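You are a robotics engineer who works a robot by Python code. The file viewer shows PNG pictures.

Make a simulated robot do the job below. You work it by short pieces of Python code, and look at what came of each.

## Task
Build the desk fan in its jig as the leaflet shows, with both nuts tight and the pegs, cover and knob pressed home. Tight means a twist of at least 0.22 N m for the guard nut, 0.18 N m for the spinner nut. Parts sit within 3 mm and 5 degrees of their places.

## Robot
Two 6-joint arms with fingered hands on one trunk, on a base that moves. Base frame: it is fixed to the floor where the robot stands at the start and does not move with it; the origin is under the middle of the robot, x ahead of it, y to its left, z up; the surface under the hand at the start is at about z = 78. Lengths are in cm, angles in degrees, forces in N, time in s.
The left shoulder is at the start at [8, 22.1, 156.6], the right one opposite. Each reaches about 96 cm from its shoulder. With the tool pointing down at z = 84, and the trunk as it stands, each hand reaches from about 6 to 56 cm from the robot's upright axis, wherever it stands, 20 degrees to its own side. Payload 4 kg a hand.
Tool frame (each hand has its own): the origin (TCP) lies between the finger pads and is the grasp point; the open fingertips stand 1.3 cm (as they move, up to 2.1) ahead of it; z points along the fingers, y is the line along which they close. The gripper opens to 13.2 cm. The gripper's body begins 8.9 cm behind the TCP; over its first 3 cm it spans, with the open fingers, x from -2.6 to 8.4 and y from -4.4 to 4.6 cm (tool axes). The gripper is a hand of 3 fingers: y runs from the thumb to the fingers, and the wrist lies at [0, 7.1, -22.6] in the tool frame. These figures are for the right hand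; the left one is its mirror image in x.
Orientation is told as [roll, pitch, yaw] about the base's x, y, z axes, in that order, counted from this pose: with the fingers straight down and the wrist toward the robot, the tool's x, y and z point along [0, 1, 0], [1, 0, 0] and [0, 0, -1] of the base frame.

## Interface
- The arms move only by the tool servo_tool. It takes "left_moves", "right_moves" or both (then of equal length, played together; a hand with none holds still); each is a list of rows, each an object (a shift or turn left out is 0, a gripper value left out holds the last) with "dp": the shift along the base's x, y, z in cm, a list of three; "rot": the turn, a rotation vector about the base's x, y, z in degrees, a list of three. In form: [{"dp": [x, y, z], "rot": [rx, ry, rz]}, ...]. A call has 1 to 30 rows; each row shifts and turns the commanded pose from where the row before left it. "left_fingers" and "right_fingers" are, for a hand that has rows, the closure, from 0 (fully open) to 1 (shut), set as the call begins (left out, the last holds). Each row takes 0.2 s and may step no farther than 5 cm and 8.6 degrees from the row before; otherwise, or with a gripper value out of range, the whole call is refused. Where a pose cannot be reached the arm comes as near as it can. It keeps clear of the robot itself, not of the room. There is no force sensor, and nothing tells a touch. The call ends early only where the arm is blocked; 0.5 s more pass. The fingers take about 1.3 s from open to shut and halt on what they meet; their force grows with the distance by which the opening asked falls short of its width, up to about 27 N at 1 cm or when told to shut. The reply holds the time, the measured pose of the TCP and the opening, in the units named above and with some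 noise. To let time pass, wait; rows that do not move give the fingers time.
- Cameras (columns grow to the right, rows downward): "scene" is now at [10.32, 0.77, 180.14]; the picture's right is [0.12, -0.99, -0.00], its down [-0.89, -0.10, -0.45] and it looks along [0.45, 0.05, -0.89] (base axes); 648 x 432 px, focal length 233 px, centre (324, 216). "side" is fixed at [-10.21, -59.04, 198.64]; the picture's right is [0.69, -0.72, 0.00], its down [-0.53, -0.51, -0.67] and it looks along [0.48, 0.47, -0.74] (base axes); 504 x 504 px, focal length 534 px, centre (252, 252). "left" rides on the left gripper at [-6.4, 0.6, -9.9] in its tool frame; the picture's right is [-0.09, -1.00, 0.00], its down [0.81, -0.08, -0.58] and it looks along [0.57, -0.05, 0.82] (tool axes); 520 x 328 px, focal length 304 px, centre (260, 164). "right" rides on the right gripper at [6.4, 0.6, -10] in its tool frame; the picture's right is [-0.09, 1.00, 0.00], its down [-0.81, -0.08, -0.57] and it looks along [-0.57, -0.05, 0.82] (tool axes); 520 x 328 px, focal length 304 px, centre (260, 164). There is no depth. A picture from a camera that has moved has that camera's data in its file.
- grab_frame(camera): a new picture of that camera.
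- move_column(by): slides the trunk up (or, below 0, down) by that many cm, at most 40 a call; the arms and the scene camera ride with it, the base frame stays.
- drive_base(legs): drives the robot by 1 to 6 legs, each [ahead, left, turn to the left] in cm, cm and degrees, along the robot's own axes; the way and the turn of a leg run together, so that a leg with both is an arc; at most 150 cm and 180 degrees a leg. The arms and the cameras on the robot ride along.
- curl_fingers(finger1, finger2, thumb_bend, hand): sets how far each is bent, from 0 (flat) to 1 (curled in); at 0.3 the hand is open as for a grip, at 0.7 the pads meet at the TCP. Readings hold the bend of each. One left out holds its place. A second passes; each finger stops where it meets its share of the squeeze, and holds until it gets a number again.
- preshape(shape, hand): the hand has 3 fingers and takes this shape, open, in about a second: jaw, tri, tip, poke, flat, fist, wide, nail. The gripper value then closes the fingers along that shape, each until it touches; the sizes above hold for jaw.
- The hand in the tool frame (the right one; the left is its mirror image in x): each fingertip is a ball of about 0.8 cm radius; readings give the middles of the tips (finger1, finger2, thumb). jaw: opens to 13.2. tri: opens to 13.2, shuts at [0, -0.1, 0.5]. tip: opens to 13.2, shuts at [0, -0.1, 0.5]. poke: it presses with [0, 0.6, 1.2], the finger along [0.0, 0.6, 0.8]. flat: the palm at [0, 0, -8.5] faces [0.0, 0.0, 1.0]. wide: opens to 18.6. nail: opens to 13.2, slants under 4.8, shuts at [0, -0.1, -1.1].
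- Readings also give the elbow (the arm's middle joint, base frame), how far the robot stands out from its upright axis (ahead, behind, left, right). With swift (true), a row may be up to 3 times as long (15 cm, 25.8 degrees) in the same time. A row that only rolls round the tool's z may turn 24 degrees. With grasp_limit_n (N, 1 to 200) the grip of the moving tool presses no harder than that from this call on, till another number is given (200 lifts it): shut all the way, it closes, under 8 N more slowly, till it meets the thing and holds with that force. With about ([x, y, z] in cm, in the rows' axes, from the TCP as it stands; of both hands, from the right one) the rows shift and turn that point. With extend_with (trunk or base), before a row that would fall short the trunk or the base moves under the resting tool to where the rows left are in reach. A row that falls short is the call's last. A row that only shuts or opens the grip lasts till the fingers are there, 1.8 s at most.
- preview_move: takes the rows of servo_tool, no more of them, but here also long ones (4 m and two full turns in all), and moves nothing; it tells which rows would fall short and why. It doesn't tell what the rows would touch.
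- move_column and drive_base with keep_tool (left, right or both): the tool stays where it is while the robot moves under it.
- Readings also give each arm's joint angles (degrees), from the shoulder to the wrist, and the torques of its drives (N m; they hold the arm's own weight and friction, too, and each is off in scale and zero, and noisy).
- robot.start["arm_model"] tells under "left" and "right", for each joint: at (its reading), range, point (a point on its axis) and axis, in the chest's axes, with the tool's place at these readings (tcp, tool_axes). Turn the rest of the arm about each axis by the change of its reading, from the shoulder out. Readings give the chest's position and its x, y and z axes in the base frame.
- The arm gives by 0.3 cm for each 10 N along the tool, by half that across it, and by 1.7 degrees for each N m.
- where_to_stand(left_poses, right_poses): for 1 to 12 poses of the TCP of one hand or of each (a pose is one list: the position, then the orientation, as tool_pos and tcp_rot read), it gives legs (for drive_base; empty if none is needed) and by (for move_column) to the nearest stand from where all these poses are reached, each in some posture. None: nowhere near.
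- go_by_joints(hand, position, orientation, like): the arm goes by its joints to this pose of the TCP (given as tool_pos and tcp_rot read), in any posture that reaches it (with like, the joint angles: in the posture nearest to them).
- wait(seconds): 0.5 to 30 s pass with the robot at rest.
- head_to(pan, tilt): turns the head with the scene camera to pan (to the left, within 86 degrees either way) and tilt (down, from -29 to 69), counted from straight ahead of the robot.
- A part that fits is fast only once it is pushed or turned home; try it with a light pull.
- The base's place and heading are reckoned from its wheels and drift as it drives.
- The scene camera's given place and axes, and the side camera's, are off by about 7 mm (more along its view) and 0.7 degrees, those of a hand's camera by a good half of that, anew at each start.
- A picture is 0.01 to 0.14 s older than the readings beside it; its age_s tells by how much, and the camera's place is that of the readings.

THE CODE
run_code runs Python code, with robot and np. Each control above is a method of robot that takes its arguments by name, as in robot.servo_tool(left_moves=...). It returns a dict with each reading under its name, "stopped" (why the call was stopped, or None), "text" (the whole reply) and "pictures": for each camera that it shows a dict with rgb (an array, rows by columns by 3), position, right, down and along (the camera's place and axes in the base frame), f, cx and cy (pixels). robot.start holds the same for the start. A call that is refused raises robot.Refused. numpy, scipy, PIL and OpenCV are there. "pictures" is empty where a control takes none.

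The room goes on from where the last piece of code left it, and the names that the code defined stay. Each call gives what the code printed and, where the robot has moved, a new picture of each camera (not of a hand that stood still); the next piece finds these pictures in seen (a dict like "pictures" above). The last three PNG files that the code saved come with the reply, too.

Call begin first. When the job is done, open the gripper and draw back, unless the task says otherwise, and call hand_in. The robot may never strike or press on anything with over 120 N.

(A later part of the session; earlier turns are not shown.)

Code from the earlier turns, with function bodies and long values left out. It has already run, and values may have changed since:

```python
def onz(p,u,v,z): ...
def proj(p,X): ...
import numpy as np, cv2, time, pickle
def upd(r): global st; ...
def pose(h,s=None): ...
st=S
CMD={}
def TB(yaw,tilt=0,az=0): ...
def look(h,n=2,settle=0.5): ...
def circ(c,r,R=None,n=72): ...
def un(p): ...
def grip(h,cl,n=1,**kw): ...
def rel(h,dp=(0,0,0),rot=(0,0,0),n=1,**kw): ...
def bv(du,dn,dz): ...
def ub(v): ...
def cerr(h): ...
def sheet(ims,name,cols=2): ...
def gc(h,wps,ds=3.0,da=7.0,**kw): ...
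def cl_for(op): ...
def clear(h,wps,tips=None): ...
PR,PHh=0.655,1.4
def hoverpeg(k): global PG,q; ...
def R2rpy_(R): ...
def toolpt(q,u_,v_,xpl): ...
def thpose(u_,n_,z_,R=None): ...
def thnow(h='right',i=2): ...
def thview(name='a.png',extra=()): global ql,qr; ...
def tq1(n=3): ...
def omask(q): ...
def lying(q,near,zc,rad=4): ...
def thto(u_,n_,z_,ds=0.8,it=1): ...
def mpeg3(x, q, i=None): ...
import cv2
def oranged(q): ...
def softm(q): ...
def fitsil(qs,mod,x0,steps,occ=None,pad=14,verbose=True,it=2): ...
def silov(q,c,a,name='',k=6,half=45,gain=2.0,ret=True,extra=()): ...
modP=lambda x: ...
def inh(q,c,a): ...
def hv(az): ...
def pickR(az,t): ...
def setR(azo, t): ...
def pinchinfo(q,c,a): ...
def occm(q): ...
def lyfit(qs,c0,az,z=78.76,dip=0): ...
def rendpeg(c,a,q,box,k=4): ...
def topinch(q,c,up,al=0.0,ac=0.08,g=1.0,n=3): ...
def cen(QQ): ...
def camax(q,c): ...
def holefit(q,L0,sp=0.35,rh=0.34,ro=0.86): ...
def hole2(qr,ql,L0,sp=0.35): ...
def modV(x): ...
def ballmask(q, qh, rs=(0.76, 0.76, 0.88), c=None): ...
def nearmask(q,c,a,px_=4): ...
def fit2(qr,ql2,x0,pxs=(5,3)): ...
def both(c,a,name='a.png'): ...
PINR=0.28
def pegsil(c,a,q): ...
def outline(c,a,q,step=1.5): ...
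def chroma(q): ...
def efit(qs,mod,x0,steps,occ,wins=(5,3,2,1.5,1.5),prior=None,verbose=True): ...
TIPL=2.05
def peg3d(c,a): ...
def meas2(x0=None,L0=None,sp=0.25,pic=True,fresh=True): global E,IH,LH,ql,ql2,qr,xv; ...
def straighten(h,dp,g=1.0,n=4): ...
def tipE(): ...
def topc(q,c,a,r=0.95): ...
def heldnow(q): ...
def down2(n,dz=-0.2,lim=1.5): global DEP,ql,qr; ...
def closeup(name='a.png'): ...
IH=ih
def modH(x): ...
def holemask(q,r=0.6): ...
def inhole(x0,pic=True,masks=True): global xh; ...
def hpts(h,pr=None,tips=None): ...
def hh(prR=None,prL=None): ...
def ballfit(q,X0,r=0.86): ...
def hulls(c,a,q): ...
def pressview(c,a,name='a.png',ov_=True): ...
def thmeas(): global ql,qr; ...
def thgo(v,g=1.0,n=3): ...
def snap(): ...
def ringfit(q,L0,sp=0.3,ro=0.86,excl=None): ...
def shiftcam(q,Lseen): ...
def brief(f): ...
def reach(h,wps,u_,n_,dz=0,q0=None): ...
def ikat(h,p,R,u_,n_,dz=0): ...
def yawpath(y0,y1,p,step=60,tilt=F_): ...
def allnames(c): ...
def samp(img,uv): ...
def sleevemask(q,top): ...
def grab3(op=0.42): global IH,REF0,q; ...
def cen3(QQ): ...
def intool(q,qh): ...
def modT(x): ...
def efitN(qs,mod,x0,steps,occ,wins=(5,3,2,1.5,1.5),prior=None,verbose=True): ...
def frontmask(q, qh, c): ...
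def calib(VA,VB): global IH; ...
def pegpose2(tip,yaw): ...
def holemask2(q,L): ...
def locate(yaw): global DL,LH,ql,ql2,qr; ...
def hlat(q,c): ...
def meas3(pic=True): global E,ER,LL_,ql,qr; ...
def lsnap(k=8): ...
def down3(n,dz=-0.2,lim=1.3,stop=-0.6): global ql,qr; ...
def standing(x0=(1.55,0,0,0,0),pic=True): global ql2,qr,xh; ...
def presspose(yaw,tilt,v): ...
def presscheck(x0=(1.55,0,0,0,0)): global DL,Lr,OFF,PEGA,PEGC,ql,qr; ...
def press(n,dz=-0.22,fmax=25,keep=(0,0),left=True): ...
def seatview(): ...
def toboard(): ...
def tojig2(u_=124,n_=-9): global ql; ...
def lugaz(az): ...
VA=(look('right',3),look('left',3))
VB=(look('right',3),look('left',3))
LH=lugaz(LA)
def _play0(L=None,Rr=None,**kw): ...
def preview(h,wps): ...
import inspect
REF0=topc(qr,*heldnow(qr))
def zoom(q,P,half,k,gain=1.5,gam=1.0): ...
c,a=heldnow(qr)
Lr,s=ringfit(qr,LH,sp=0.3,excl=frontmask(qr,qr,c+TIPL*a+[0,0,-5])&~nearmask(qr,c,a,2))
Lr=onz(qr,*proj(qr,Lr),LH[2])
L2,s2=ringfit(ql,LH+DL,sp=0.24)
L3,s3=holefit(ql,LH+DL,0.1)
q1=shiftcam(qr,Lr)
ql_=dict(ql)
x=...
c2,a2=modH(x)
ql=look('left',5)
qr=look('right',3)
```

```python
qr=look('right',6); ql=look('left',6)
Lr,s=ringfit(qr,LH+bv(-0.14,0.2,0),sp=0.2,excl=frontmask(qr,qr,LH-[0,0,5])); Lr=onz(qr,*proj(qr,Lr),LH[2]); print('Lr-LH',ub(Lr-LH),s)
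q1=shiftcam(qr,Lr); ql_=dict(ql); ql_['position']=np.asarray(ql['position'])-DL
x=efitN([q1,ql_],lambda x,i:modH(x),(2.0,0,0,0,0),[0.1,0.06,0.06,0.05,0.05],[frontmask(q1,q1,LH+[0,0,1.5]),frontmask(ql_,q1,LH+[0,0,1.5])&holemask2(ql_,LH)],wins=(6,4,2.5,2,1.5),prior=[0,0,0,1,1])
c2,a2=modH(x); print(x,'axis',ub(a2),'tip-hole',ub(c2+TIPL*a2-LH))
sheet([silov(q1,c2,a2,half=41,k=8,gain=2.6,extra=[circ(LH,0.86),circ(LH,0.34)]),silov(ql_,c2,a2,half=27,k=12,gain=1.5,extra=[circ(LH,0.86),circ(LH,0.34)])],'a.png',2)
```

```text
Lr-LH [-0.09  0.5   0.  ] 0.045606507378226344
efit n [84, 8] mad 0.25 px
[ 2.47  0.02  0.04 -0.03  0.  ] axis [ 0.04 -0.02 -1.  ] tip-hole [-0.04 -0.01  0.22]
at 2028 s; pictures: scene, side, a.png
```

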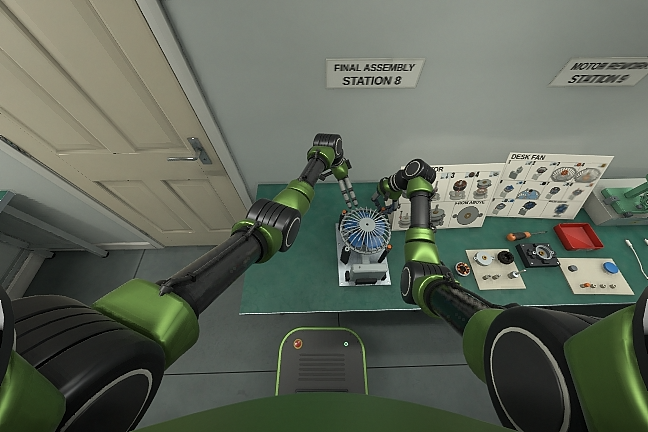

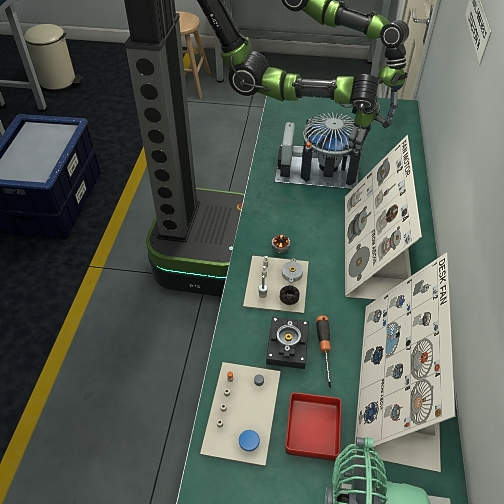

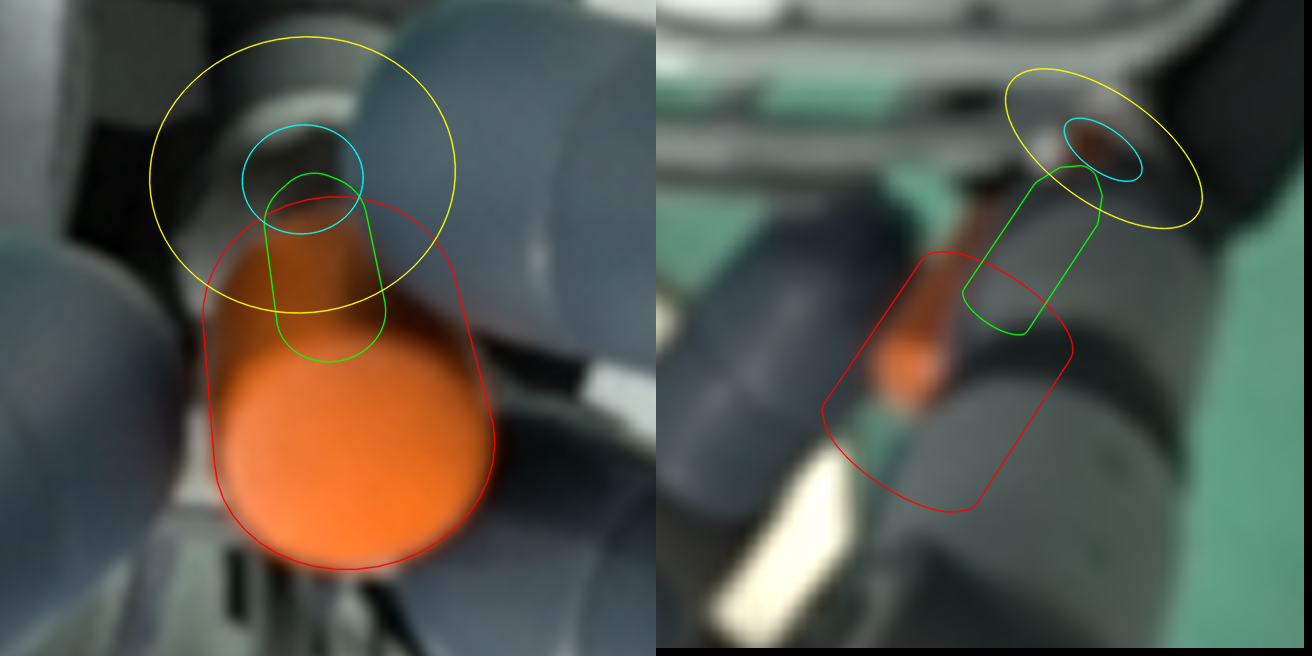

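```python
def rz(k=4,half=41): return zoom(qr,LH+[0,0,1.2],half,k,2.6)
def lz(k=6,half=27): return zoom(ql,LH+DL+[0,0,0.9],half,k,1.6,0.8)
ims=[];ims2=[]
P0=CMD['right'][0].copy() if isinstance(CMD['right'],(list,tuple)) else None
print(type(CMD['right']))
def step(v):
    global qr,ql
    rel('right',dp=v,n=3); qr=look('right',2); ql=look('left',3)
    d=topc(qr,*heldnow(qr))-REF0
    print('tipE',ub(tipE()),'shift',np.round(d,2))
    ims.append(np.concatenate([rz(),cv2.resize(lz(),(328,328))],0)); return d
d=step(hv(295)*0.28)
d=step(hv(115)*0.28)
sheet(ims,'a.png',4)
```

```text
<class 'tuple'>
tipE [-0.05  0.03 -0.38] shift [-1.76  0.34]
tipE [-0.16  0.27 -0.22] shift [-1.62  0.32]
at 2032 s; pictures: scene, side, a.png
```

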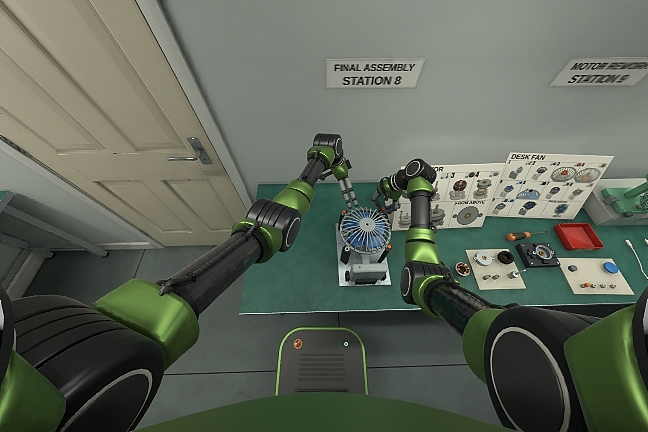

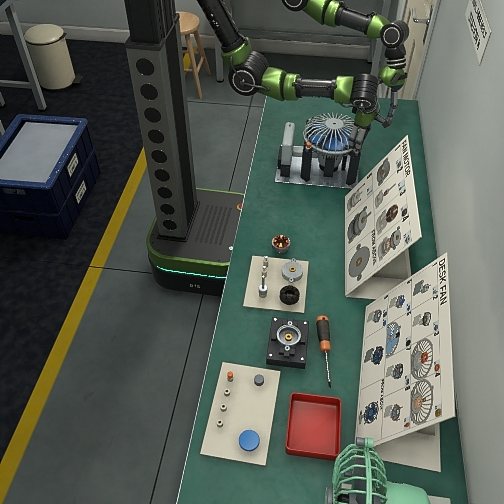

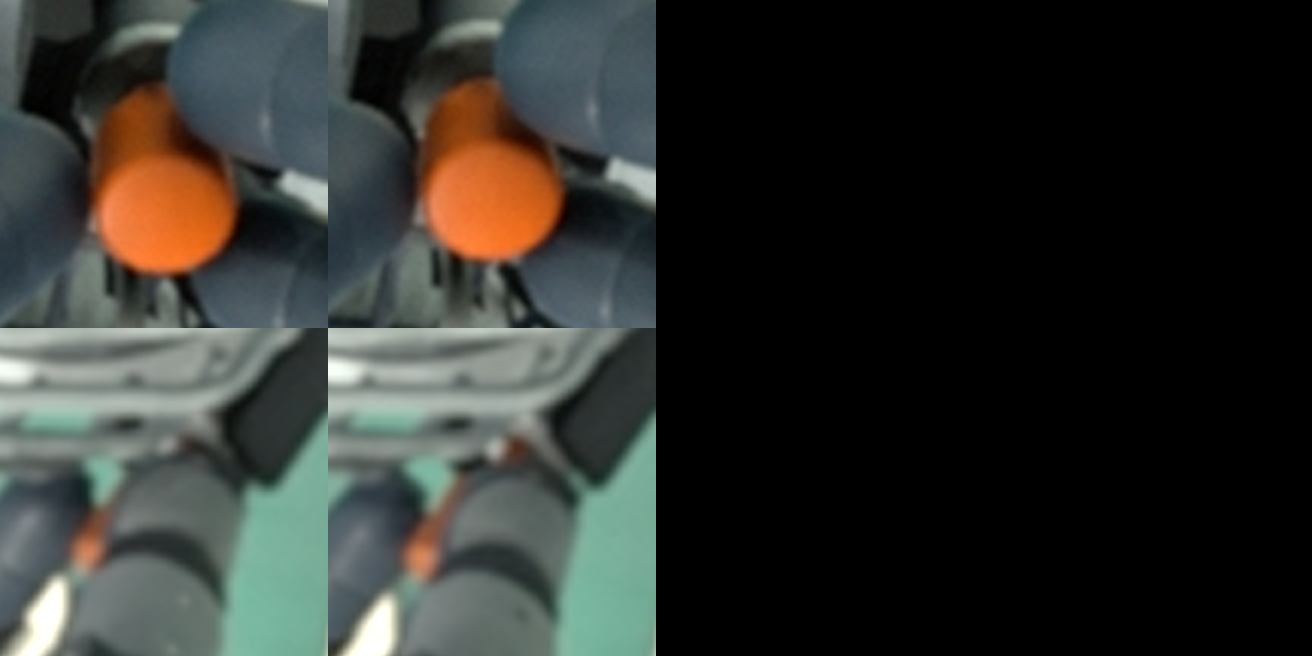

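```python
ims=[]
def step2(v):
    d=step(v); return d[1]<-2.5
for v in (hv(115)*0.25,hv(295)*0.25,hv(25)*0.28,hv(205)*0.28,hv(205)*0.25,hv(25)*0.25):
    step(v)
sheet(ims,'a.png',3)
```

```text
tipE [-0.33  0.47 -0.18] shift [-2.26 -1.22]
tipE [-0.13  0.25 -0.27] shift [-1.56 -0.13]
tipE [ 0.2   0.31 -0.34] shift [-2.25  0.23]
tipE [-0.09  0.31 -0.31] shift [-1.96  0.97]
tipE [-0.39  0.06 -0.39] shift [-0.13  2.01]
tipE [-0.11  0.17 -0.26] shift [-0.69  1.66]
at 2044 s; pictures: scene, side, a.png
```

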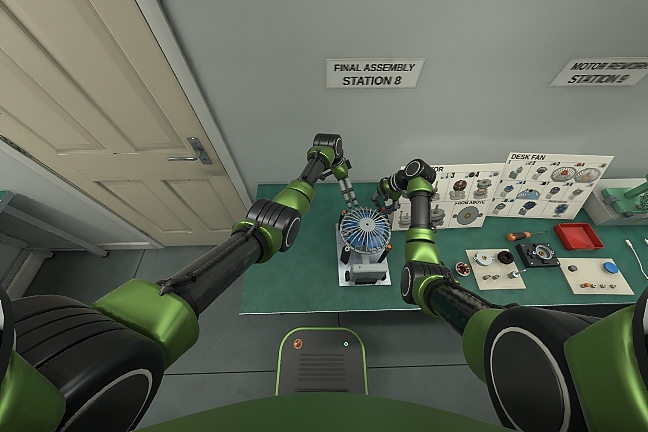

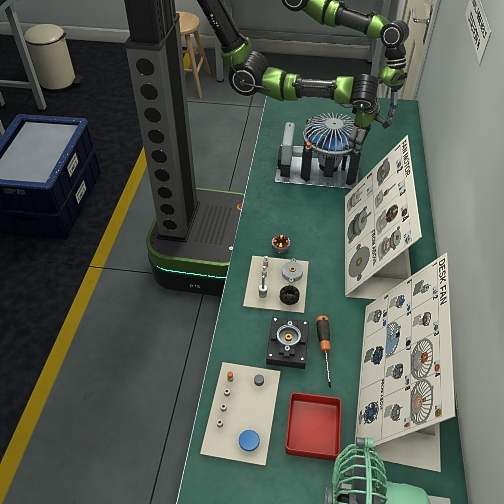

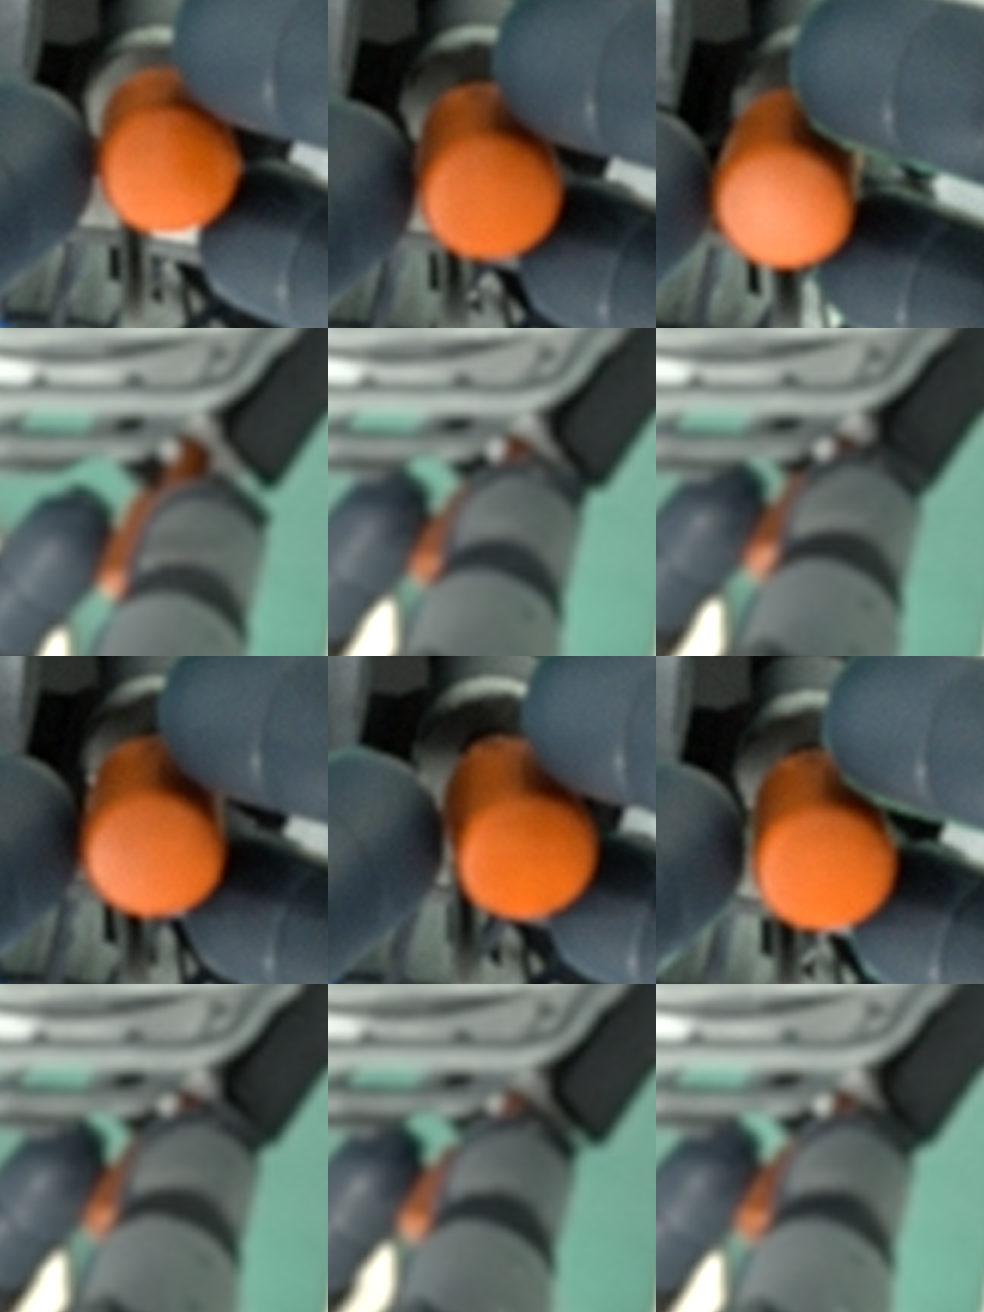

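```python
qr=look('right',10); ql=look('left',10)
A=zoom(qr,LH+bv(-0.1,0.15,0),25,13,3.2,0.6); B=zoom(ql,LH+DL+[0,0,0.2],16,20,1.6,0.7)
sheet([A,B],'a.png',2)
print(ub(tipE()))
```

```text
[-0.11  0.17 -0.26]
at 2045 s; pictures: scene, side, a.png
```

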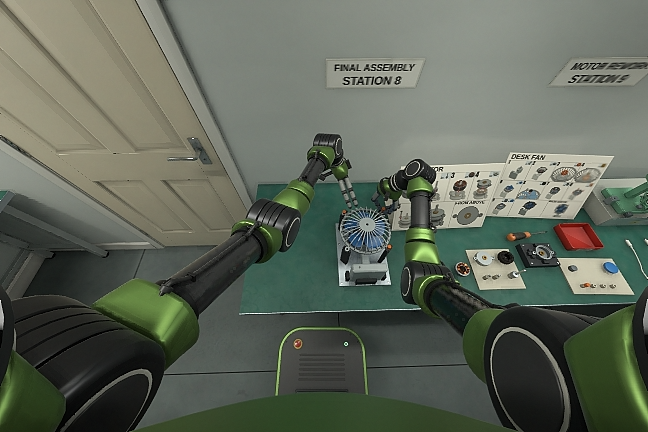

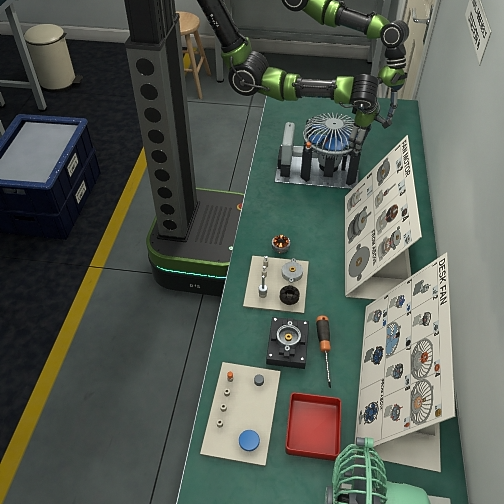

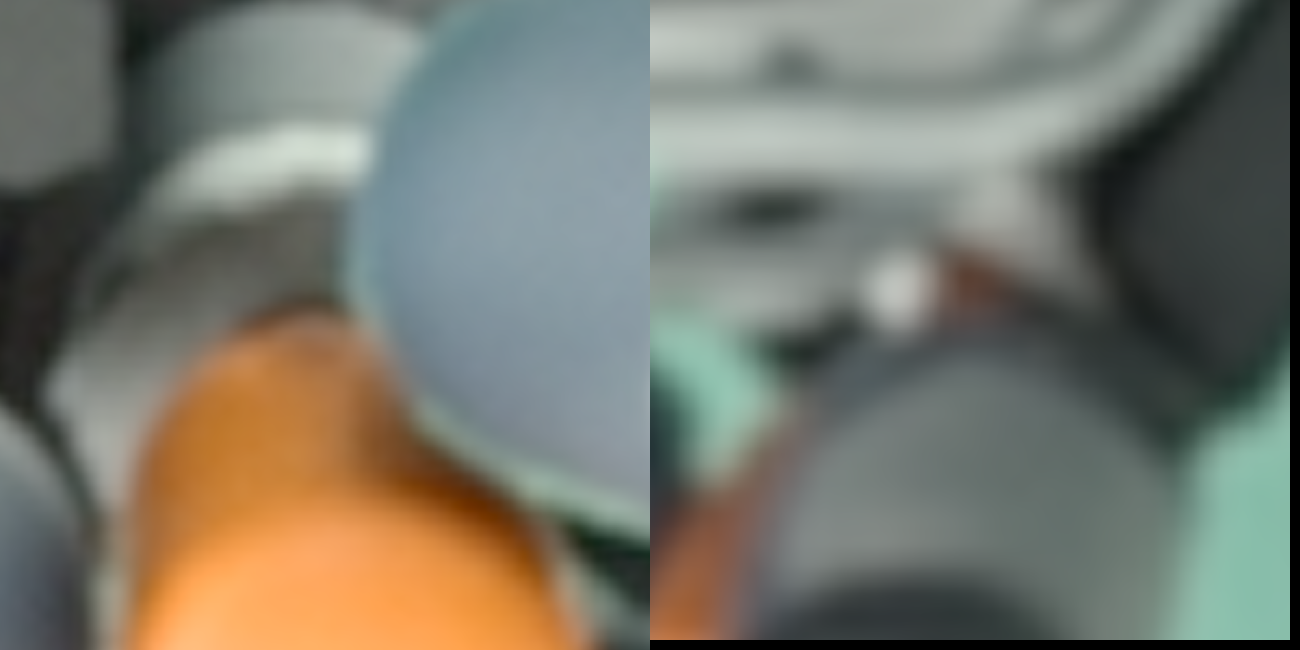

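```python
uv0=np.array(proj(qr,LH+bv(-0.1,0.15,0))); uvh=uv0+(np.array([305,379])/13-25)
Lr=onz(qr,*uvh,LH[2]); print('Lr-LH',ub(Lr-LH))
q1=shiftcam(qr,Lr); ql_=dict(ql); ql_['position']=np.asarray(ql['position'])-DL
for x0 in (1.5,2.0):
    x=efitN([q1,ql_],lambda x,i:modH(x),(x0,0,0,0,0),[0.1,0.06,0.06,0.05,0.05],[frontmask(q1,q1,LH+[0,0,1.5])&holemask(q1,0.42),frontmask(ql_,q1,LH+[0,0,1.5])&holemask2(ql_,LH)],wins=(6,4,2.5,2,1.5),prior=[0,0,0,10,10])
    c2,a2=modH(x); print(x,'axis',ub(a2),'tip-hole',ub(c2+TIPL*a2-LH))
print('in-hand model tip',ub(q1['tp']+q1['tR']@(IH[0]+TIPL*IH[1])-LH),'IH',IH,PR,PINR)
sheet([silov(q1,c2,a2,half=41,k=8,gain=2.6,extra=[circ(LH,0.86),circ(LH,0.34)]),silov(ql_,c2,a2,half=27,k=12,gain=1.5,extra=[circ(LH,0.86),circ(LH,0.34)])],'a.png',2)
```

```text
Lr-LH [0.07 0.   0.  ]
efit n [67, 29] mad 0.25 px
[ 2.03 -0.01  0.08 -0.    0.  ] axis [ 0.04 -0.07 -1.  ] tip-hole [-0.   -0.   -0.22]
efit n [67, 28] mad 0.25 px
[ 2.03 -0.01  0.08 -0.    0.  ] axis [ 0.04 -0.07 -1.  ] tip-hole [-0.   -0.   -0.22]
in-hand model tip [-0.18  0.17 -0.26] IH (array([-0.19,  0.35,  0.65]), array([ 0.05, -0.03,  1.  ])) 0.655 0.28
at 2045 s; pictures: a.png
```

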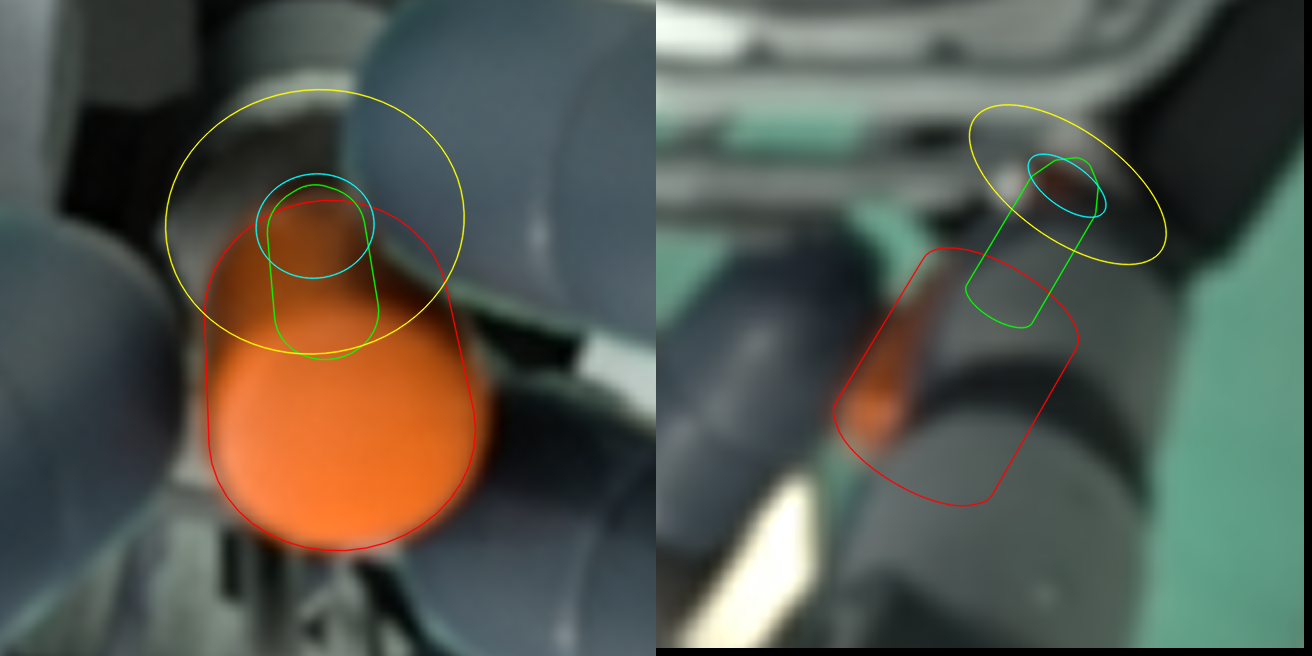

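```python
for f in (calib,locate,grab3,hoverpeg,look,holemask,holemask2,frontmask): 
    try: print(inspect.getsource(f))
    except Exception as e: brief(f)
```

```text
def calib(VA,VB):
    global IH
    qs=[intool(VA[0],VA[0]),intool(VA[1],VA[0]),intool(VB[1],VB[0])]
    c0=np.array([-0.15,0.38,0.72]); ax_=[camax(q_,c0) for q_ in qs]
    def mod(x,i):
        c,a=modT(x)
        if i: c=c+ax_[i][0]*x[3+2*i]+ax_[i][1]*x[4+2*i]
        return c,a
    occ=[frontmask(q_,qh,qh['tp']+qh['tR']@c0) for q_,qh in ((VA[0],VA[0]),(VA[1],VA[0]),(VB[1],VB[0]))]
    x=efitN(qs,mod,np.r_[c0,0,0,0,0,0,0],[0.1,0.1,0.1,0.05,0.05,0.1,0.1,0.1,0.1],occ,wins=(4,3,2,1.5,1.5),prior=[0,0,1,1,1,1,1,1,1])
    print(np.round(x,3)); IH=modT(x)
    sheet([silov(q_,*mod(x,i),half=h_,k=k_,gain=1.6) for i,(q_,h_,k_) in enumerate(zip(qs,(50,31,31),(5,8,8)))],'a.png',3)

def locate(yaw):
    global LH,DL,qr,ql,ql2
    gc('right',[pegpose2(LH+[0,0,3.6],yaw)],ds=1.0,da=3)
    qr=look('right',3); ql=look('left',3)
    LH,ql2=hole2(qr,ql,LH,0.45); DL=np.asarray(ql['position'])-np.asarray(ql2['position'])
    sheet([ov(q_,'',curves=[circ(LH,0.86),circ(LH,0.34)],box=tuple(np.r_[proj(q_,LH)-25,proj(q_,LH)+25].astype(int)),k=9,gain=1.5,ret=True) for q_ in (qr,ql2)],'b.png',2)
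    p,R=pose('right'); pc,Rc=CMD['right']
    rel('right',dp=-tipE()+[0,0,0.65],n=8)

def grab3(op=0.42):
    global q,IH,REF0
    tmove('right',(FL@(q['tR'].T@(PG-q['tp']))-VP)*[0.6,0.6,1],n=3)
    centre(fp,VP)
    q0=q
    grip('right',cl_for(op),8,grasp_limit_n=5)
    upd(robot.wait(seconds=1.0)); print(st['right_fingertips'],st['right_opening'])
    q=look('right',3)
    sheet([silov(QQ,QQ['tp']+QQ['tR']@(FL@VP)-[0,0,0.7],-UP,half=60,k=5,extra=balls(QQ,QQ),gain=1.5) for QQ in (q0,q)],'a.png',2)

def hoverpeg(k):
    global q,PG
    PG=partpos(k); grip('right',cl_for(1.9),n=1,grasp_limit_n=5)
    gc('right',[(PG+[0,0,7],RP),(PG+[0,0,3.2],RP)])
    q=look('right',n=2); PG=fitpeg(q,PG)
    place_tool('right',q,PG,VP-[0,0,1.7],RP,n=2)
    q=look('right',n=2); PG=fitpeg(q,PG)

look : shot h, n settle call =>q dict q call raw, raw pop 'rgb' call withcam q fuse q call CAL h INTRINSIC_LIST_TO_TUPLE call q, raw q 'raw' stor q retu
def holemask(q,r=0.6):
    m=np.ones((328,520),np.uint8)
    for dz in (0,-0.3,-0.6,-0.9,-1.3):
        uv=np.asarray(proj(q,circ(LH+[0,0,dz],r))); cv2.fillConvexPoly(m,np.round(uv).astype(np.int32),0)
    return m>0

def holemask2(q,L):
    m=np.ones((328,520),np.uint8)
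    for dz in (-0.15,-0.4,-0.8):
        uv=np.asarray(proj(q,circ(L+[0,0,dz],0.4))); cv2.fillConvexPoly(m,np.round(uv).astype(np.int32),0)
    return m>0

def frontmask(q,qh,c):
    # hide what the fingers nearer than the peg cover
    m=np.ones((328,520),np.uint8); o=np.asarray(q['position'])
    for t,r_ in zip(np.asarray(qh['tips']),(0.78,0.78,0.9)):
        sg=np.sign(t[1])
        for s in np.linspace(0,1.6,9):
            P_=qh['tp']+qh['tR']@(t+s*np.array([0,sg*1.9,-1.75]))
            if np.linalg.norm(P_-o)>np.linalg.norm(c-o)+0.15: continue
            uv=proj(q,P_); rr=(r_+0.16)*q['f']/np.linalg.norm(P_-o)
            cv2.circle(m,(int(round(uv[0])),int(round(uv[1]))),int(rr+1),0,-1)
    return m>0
at 2045 s; pictures: none, as the robot has not moved
```

```python
grip('right',cl_for(0.42),8,grasp_limit_n=5)
upd(robot.wait(seconds=1.0)); print(st['right_fingertips'],st['right_opening'])
qr=look('right',2); print('shift',topc(qr,*heldnow(qr))-REF0)
rel('right',dp=bv(0.1,-0.1,0.75),n=4)
meas3(); print('tipE',ub(tipE()),'shift',topc(qr,*heldnow(qr))-REF0)
```

```text
grip 0.968 open 0.57 [[1.14, 1.0, 0.56], [-1.22, 0.92, 0.32], [0.02, -0.84, 0.31]] [0.69, 0.7, 0.69]
[[1.14, 1.0, 0.56], [-1.22, 0.92, 0.32], [0.02, -0.84, 0.31]] 0.6
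shift [7.14 2.66]
right [0.06 0.1  0.44] 0.04 left lat 0.09 [-0.25  0.97  0.  ] 0.25 => tip-hole [0.04 0.13 0.77] res [0.03 0.   0.02 0.06] lean 0.2
tipE [0.02 0.28 0.44] shift [7.29 2.54]
at 2051 s; pictures: scene, right, side, a.png
```

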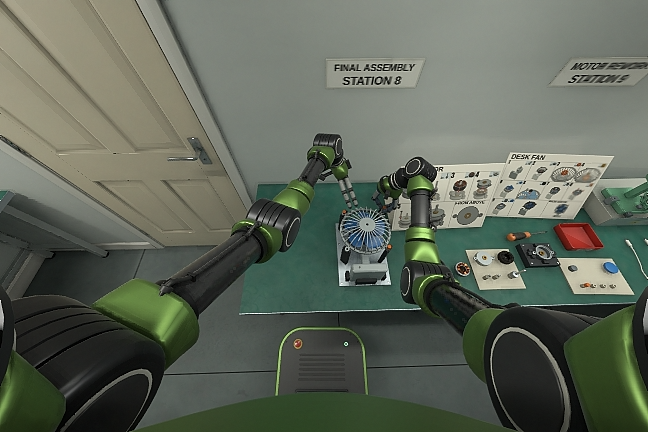

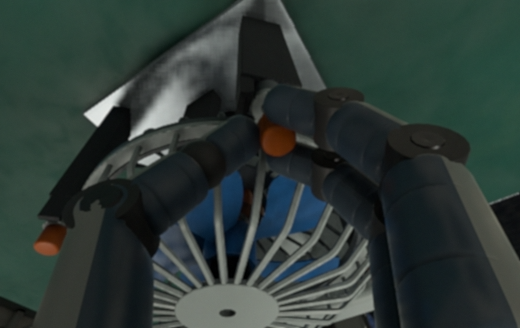

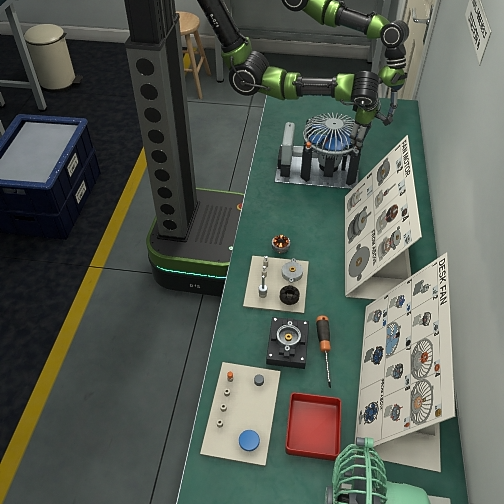

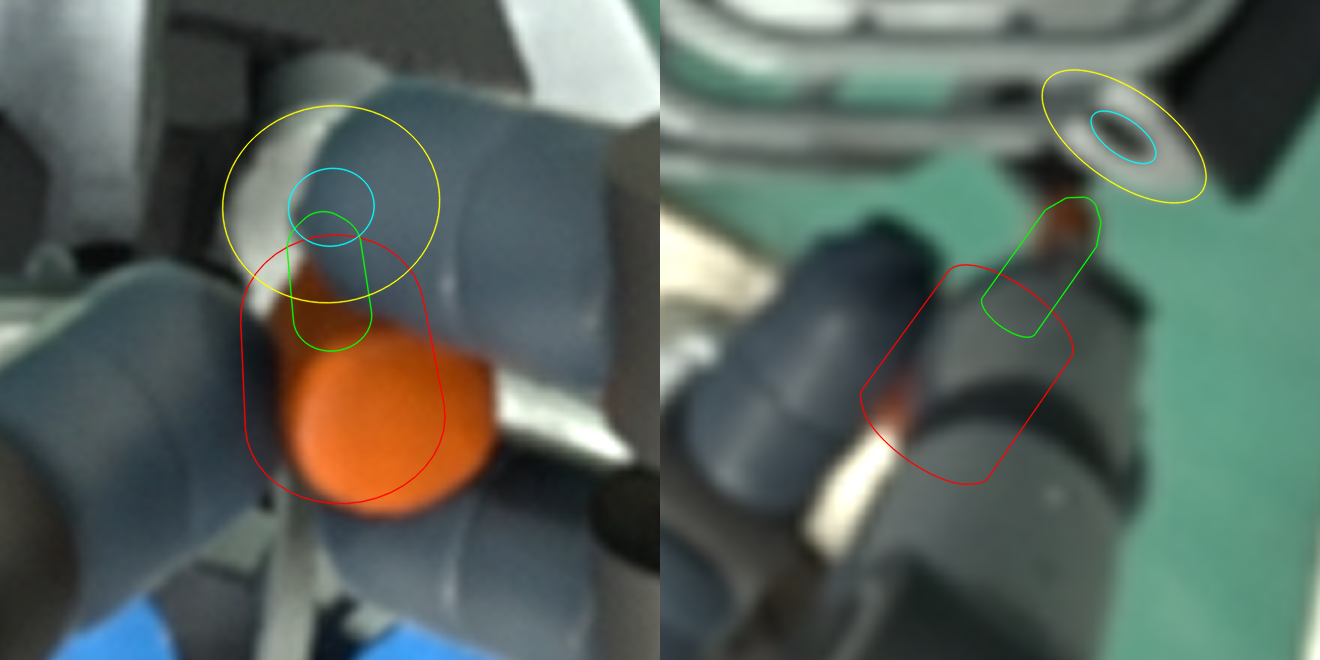

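```python
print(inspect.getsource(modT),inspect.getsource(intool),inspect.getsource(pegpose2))
qr=look('right',6); ql=look('left',6)
Ll,s2=holefit(ql,LH+DL,0.25); print('left hole',ub(Ll-LH-DL),s2)
ql_=dict(ql); ql_['position']=np.asarray(ql['position'])-(Ll-LH)
qs=[intool(qr,qr),intool(ql_,qr)]
c0=IH[0]+[0,0.15,-0.1]
ax_=camax(qs[1],c0)
def mod(x,i):
    c,a=modT(x)
    if i: c=c+ax_[0]*x[5]+ax_[1]*x[6]
    return c,a
cw=qr['tp']+qr['tR']@c0
occ=[frontmask(qr,qr,cw),frontmask(ql_,qr,cw)&holemask2(ql_,LH)]
x=efitN(qs,mod,np.r_[c0,0.05,-0.2,0,0],[0.1,0.1,0.1,0.05,0.05,0.1,0.1],occ,wins=(5,4,3,2,1.5,1.5),prior=[0,0,1,0,0,3,3])
print(np.round(x,3)); IHn=modT(x); print('axis world',ub(qr['tR']@IHn[1]),'tip',ub(qr['tp']+qr['tR']@(IHn[0]+TIPL*IHn[1])-LH))
sheet([silov(q_,*mod(x,i),half=h_,k=k_,gain=g_) for i,(q_,h_,k_,g_) in enumerate(zip(qs,(41,27),(8,12),(2.6,1.5)))],'a.png',2)
```

```text
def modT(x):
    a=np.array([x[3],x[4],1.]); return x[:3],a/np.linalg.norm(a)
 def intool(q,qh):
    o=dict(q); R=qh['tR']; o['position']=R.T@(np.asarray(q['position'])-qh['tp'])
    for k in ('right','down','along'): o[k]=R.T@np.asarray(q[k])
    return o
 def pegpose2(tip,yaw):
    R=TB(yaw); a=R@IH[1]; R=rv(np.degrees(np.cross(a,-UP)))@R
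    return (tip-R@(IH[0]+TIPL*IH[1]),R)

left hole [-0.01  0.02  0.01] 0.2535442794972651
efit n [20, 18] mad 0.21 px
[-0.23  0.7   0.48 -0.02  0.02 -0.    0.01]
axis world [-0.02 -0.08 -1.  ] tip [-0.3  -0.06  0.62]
at 2052 s; pictures: scene, side, a.png
```

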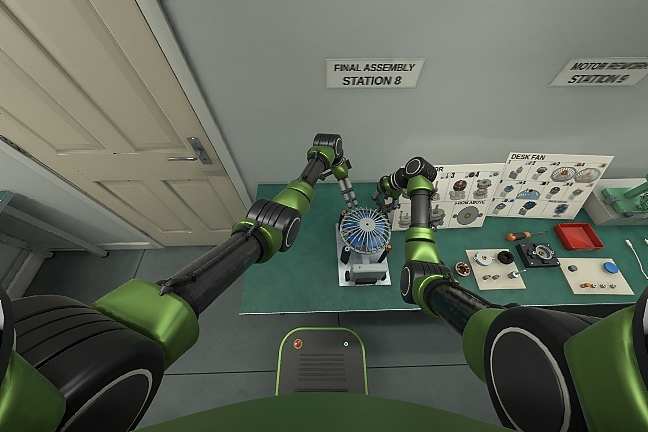

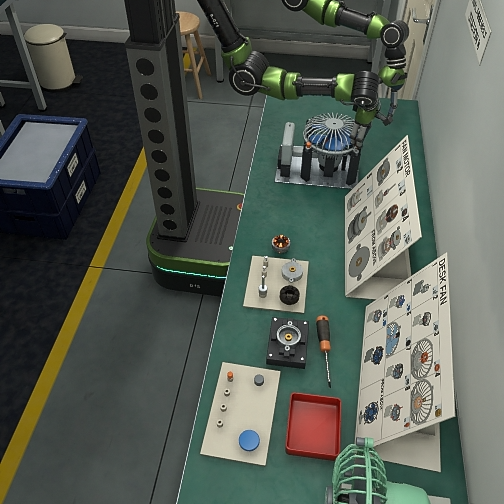

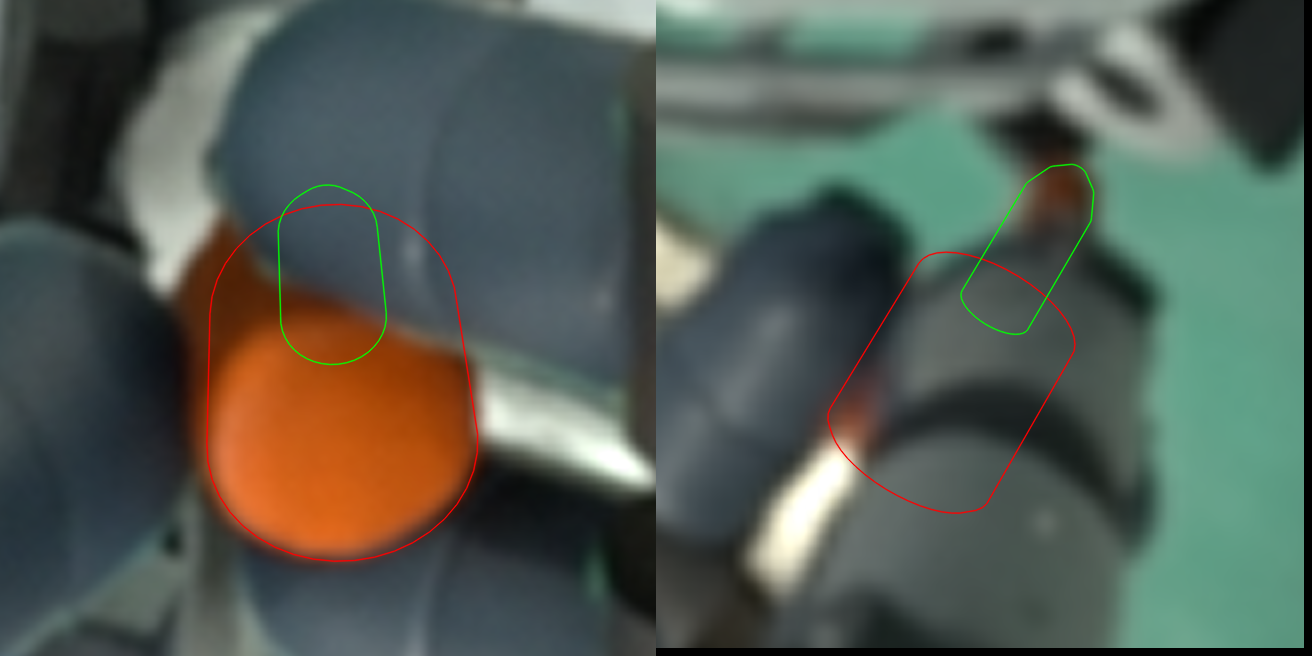

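```python
def yawof(R): 
    b=ub(R[:,0]); return -np.degrees(np.arctan2(b[1],b[0]))
for V in (VA,VB): print(un(V[0]['tp']),yawof(V[0]['tR']),ub(V[0]['tR'][:,2]),un(V[1]['position']))
print(un(ql['position']),st['right_joints'] if 'right_joints' in st else [k for k in st])
pa,pb=VA[0]['tp'].copy(),VB[0]['tp'].copy()
wps=[(pose('right')[0]+[0,0,2.5],CMD['right'][1]),(pa,TB(-150)),(pa,TB(175))]
print(preview('right',wps))
```

```text
[117.82  33.68  97.95] 174.66993092276698 [ 0.  0. -1.] [139.61  31.77 103.42]
[117.76  33.68  97.74] 105.00276105767242 [-0.  0. -1.] [139.62  31.78 103.42]
[124.72  56.93 105.33] ['stopped', 'text', 't', 'left_tool_pos', 'left_tcp_rot', 'left_opening', 'left_shape', 'left_bend', 'left_fingertips', 'left_joint angles', 'left_joint torques', 'left_elbow', 'right_tool_pos', 'right_tcp_rot', 'right_opening', 'right_shape', 'right_bend', 'right_fingertips', 'right_joint angles', 'right_joint torques', 'right_elbow', 'trunk travel left (down, up)', 'robot x, y, heading', 'stands out', 'chest position', 'chest axes', 'head pan, tilt', 'pictures']
right hand would fall short: row 3 (row 3: joint 6 at its end (1 is at the shoulder); short by 0.2 cm and 32.0 degrees; another posture of the arm reaches the last pose; with extend_with the robot looks for a place from which the rows are in reach)
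right fingertips at the last pose, as now bent (base frame): [[113.4, 43.0, 97.4], [115.5, 44.1, 97.5], [115.4, 41.9, 97.6]]
None
at 2052 s; pictures: scene, side
```

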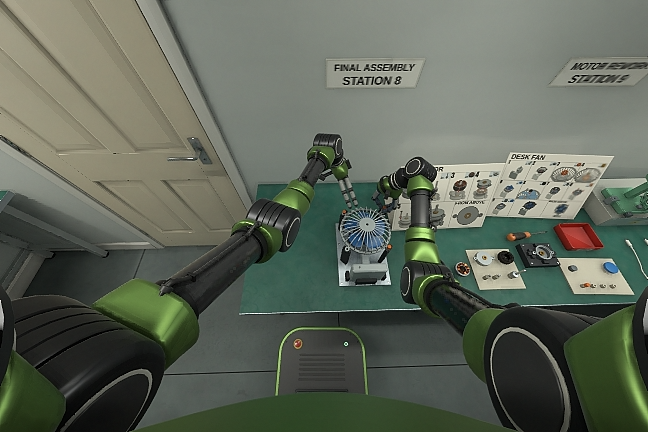

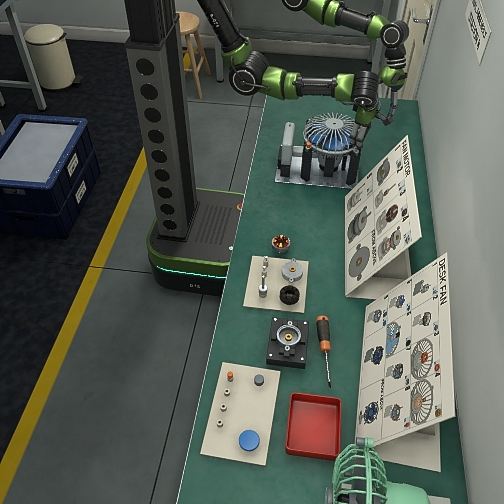

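```python
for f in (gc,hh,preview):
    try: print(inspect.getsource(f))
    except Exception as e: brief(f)
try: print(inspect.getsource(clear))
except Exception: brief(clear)
pa=LH+hv(135)*1.0+[0,0,6.0]
for y in (-150,-160,-70,-50):
    print(y); preview('right',[(pa,TB(-115)),(pa,TB(y))])
print(st['right_joint angles'])
```

```text
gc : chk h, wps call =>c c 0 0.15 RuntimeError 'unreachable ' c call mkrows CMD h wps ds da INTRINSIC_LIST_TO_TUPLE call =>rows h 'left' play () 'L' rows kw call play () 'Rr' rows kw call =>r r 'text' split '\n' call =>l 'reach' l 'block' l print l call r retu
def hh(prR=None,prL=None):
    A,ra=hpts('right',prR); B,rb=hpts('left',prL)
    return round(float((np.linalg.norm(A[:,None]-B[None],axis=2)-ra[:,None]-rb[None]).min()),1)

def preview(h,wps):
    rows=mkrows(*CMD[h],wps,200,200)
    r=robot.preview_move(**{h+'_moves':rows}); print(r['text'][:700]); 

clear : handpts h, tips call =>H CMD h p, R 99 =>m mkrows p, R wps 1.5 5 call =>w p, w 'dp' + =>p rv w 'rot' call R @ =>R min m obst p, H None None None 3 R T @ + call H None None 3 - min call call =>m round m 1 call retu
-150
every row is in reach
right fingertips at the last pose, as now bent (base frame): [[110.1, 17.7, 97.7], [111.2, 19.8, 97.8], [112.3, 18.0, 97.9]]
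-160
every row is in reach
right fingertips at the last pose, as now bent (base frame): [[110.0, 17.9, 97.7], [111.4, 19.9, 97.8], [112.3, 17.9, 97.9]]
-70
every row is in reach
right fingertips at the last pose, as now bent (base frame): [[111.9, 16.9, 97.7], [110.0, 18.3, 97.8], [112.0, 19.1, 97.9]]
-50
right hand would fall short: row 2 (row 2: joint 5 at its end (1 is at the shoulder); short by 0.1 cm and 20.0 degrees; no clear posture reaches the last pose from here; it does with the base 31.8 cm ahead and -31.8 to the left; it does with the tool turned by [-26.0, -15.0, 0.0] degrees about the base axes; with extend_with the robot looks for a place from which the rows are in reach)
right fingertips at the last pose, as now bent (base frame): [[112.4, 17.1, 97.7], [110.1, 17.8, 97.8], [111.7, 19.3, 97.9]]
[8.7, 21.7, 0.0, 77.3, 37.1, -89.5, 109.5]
at 2052 s; pictures: scene, side
```

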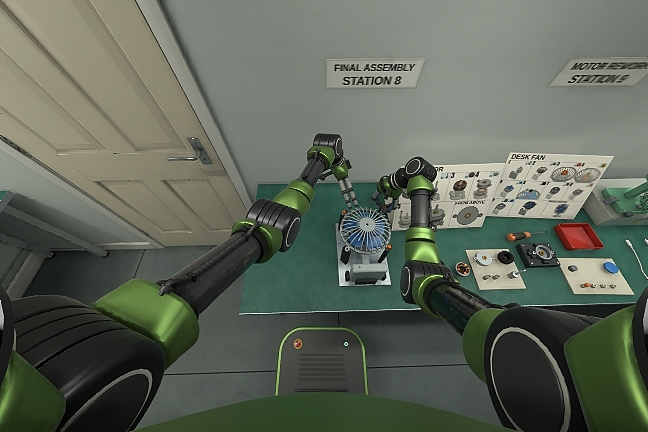

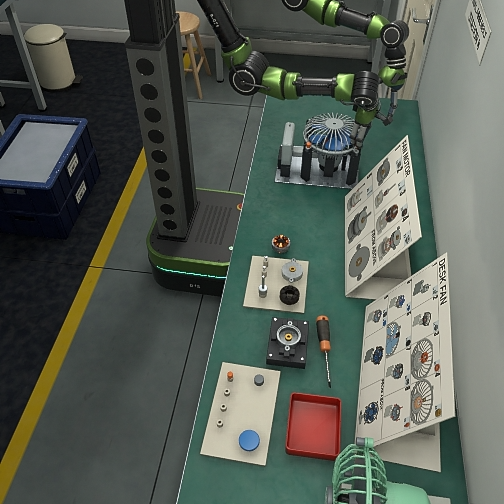

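```python
pa=LH+hv(135)*0.5+[0,0,5.3]
for y in (-160,-72): print(y,hh((pa,TB(y))),clear('right',[(pa,TB(-115)),(pa,TB(y))]) if False else '')
gc('right',[(pa,TB(-115)),(pa,TB(-160))],ds=1.0,da=4)
VA=(look('right',4),look('left',4))
gc('right',[(pa,TB(-115)),(pa,TB(-72))],ds=1.0,da=4)
VB=(look('right',4),look('left',4))
c0=np.array([-0.2,0.55,0.55])
sheet([zoom(VA[0],VA[0]['tp']+VA[0]['tR']@c0,36,6,2.6),zoom(VA[1],VA[0]['tp']+VA[0]['tR']@(c0+[0,0,0.6]),27,8,1.5),zoom(VB[1],VB[0]['tp']+VB[0]['tR']@(c0+[0,0,0.6]),27,8,1.5)],'a.png',3)
```

```text
-160 8.4 
-72 6.5
at 2063 s; pictures: scene, right, side, a.png
```

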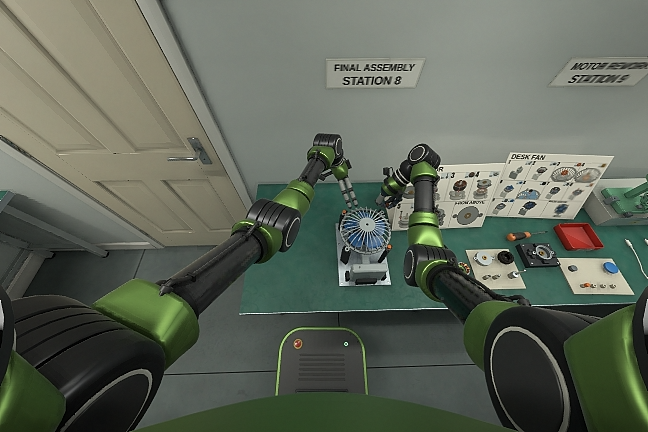

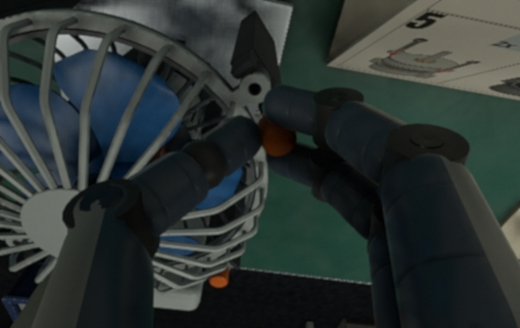

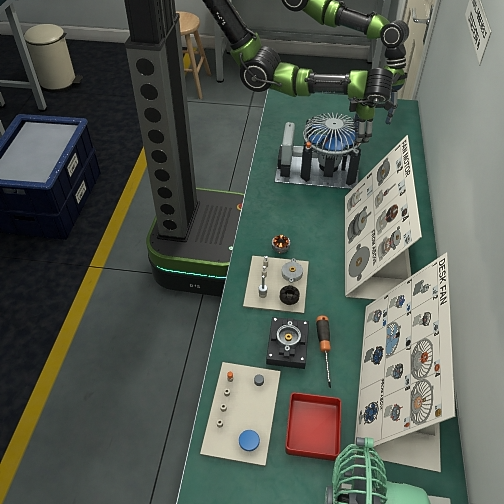

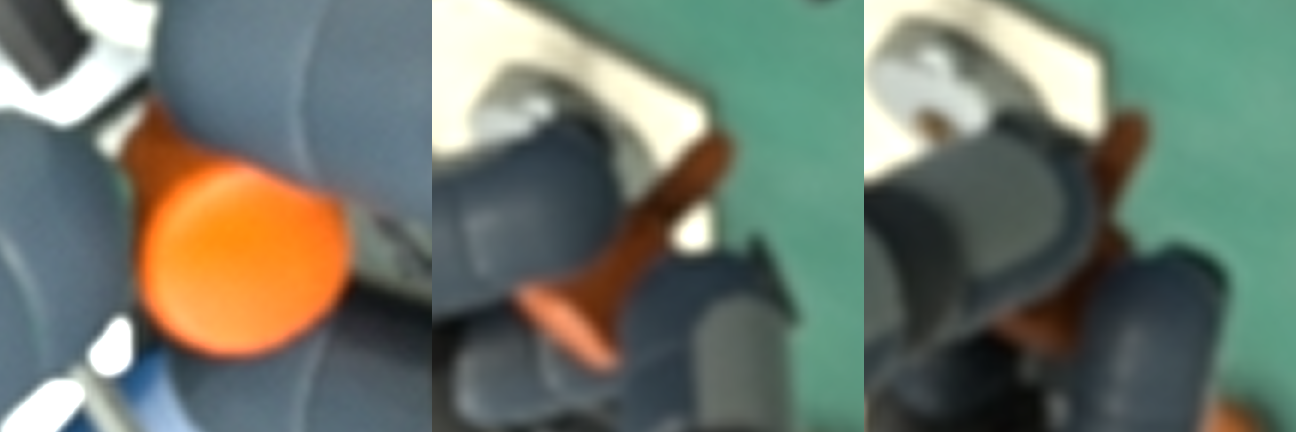

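```python
def calib2(VA,VB,c0,t0):
    global IH
    qs=[intool(VA[0],VA[0]),intool(VA[1],VA[0]),intool(VB[1],VB[0])]
    c0=np.array(c0); ax_=[camax(q_,c0) for q_ in qs]
    def mod(x,i):
        c,a=modT(x)
        if i: c=c+ax_[i][0]*x[3+2*i]+ax_[i][1]*x[4+2*i]
        return c,a
    occ=[frontmask(q_,qh,qh['tp']+qh['tR']@c0) for q_,qh in ((VA[0],VA[0]),(VA[1],VA[0]),(VB[1],VB[0]))]
    occ[0]=occ[0].copy(); occ[0][:,:262]=True
    x=efitN(qs,mod,np.r_[c0,t0,0,0,0,0],[0.1,0.1,0.1,0.05,0.05,0.1,0.1,0.1,0.1],occ,wins=(5,4,3,2,1.5,1.5),prior=[0,0,1,0.2,0.2,1,1,1,1])
    print(np.round(x,3)); IH=modT(x)
    sheet([silov(q_,*mod(x,i),half=h_,k=k_,gain=1.6) for i,(q_,h_,k_) in enumerate(zip(qs,(43,27,27),(5,8,8)))],'a.png',3)
IHold=IH
calib2(VA,VB,[-0.22,0.5,0.55],[0.05,-0.18]); print(IH, IH[0]+TIPL*IH[1], IHold[0]+TIPL*IHold[1])
```

```text
efit n [45, 40, 35] mad 0.43 px
[-0.17  0.66  0.43  0.03 -0.12  0.    0.08 -0.06 -0.05]
(array([-0.17,  0.66,  0.43]), array([ 0.03, -0.11,  0.99])) [-0.1   0.43  2.47] [-0.09  0.29  2.7 ]
at 2063 s; pictures: a.png
```

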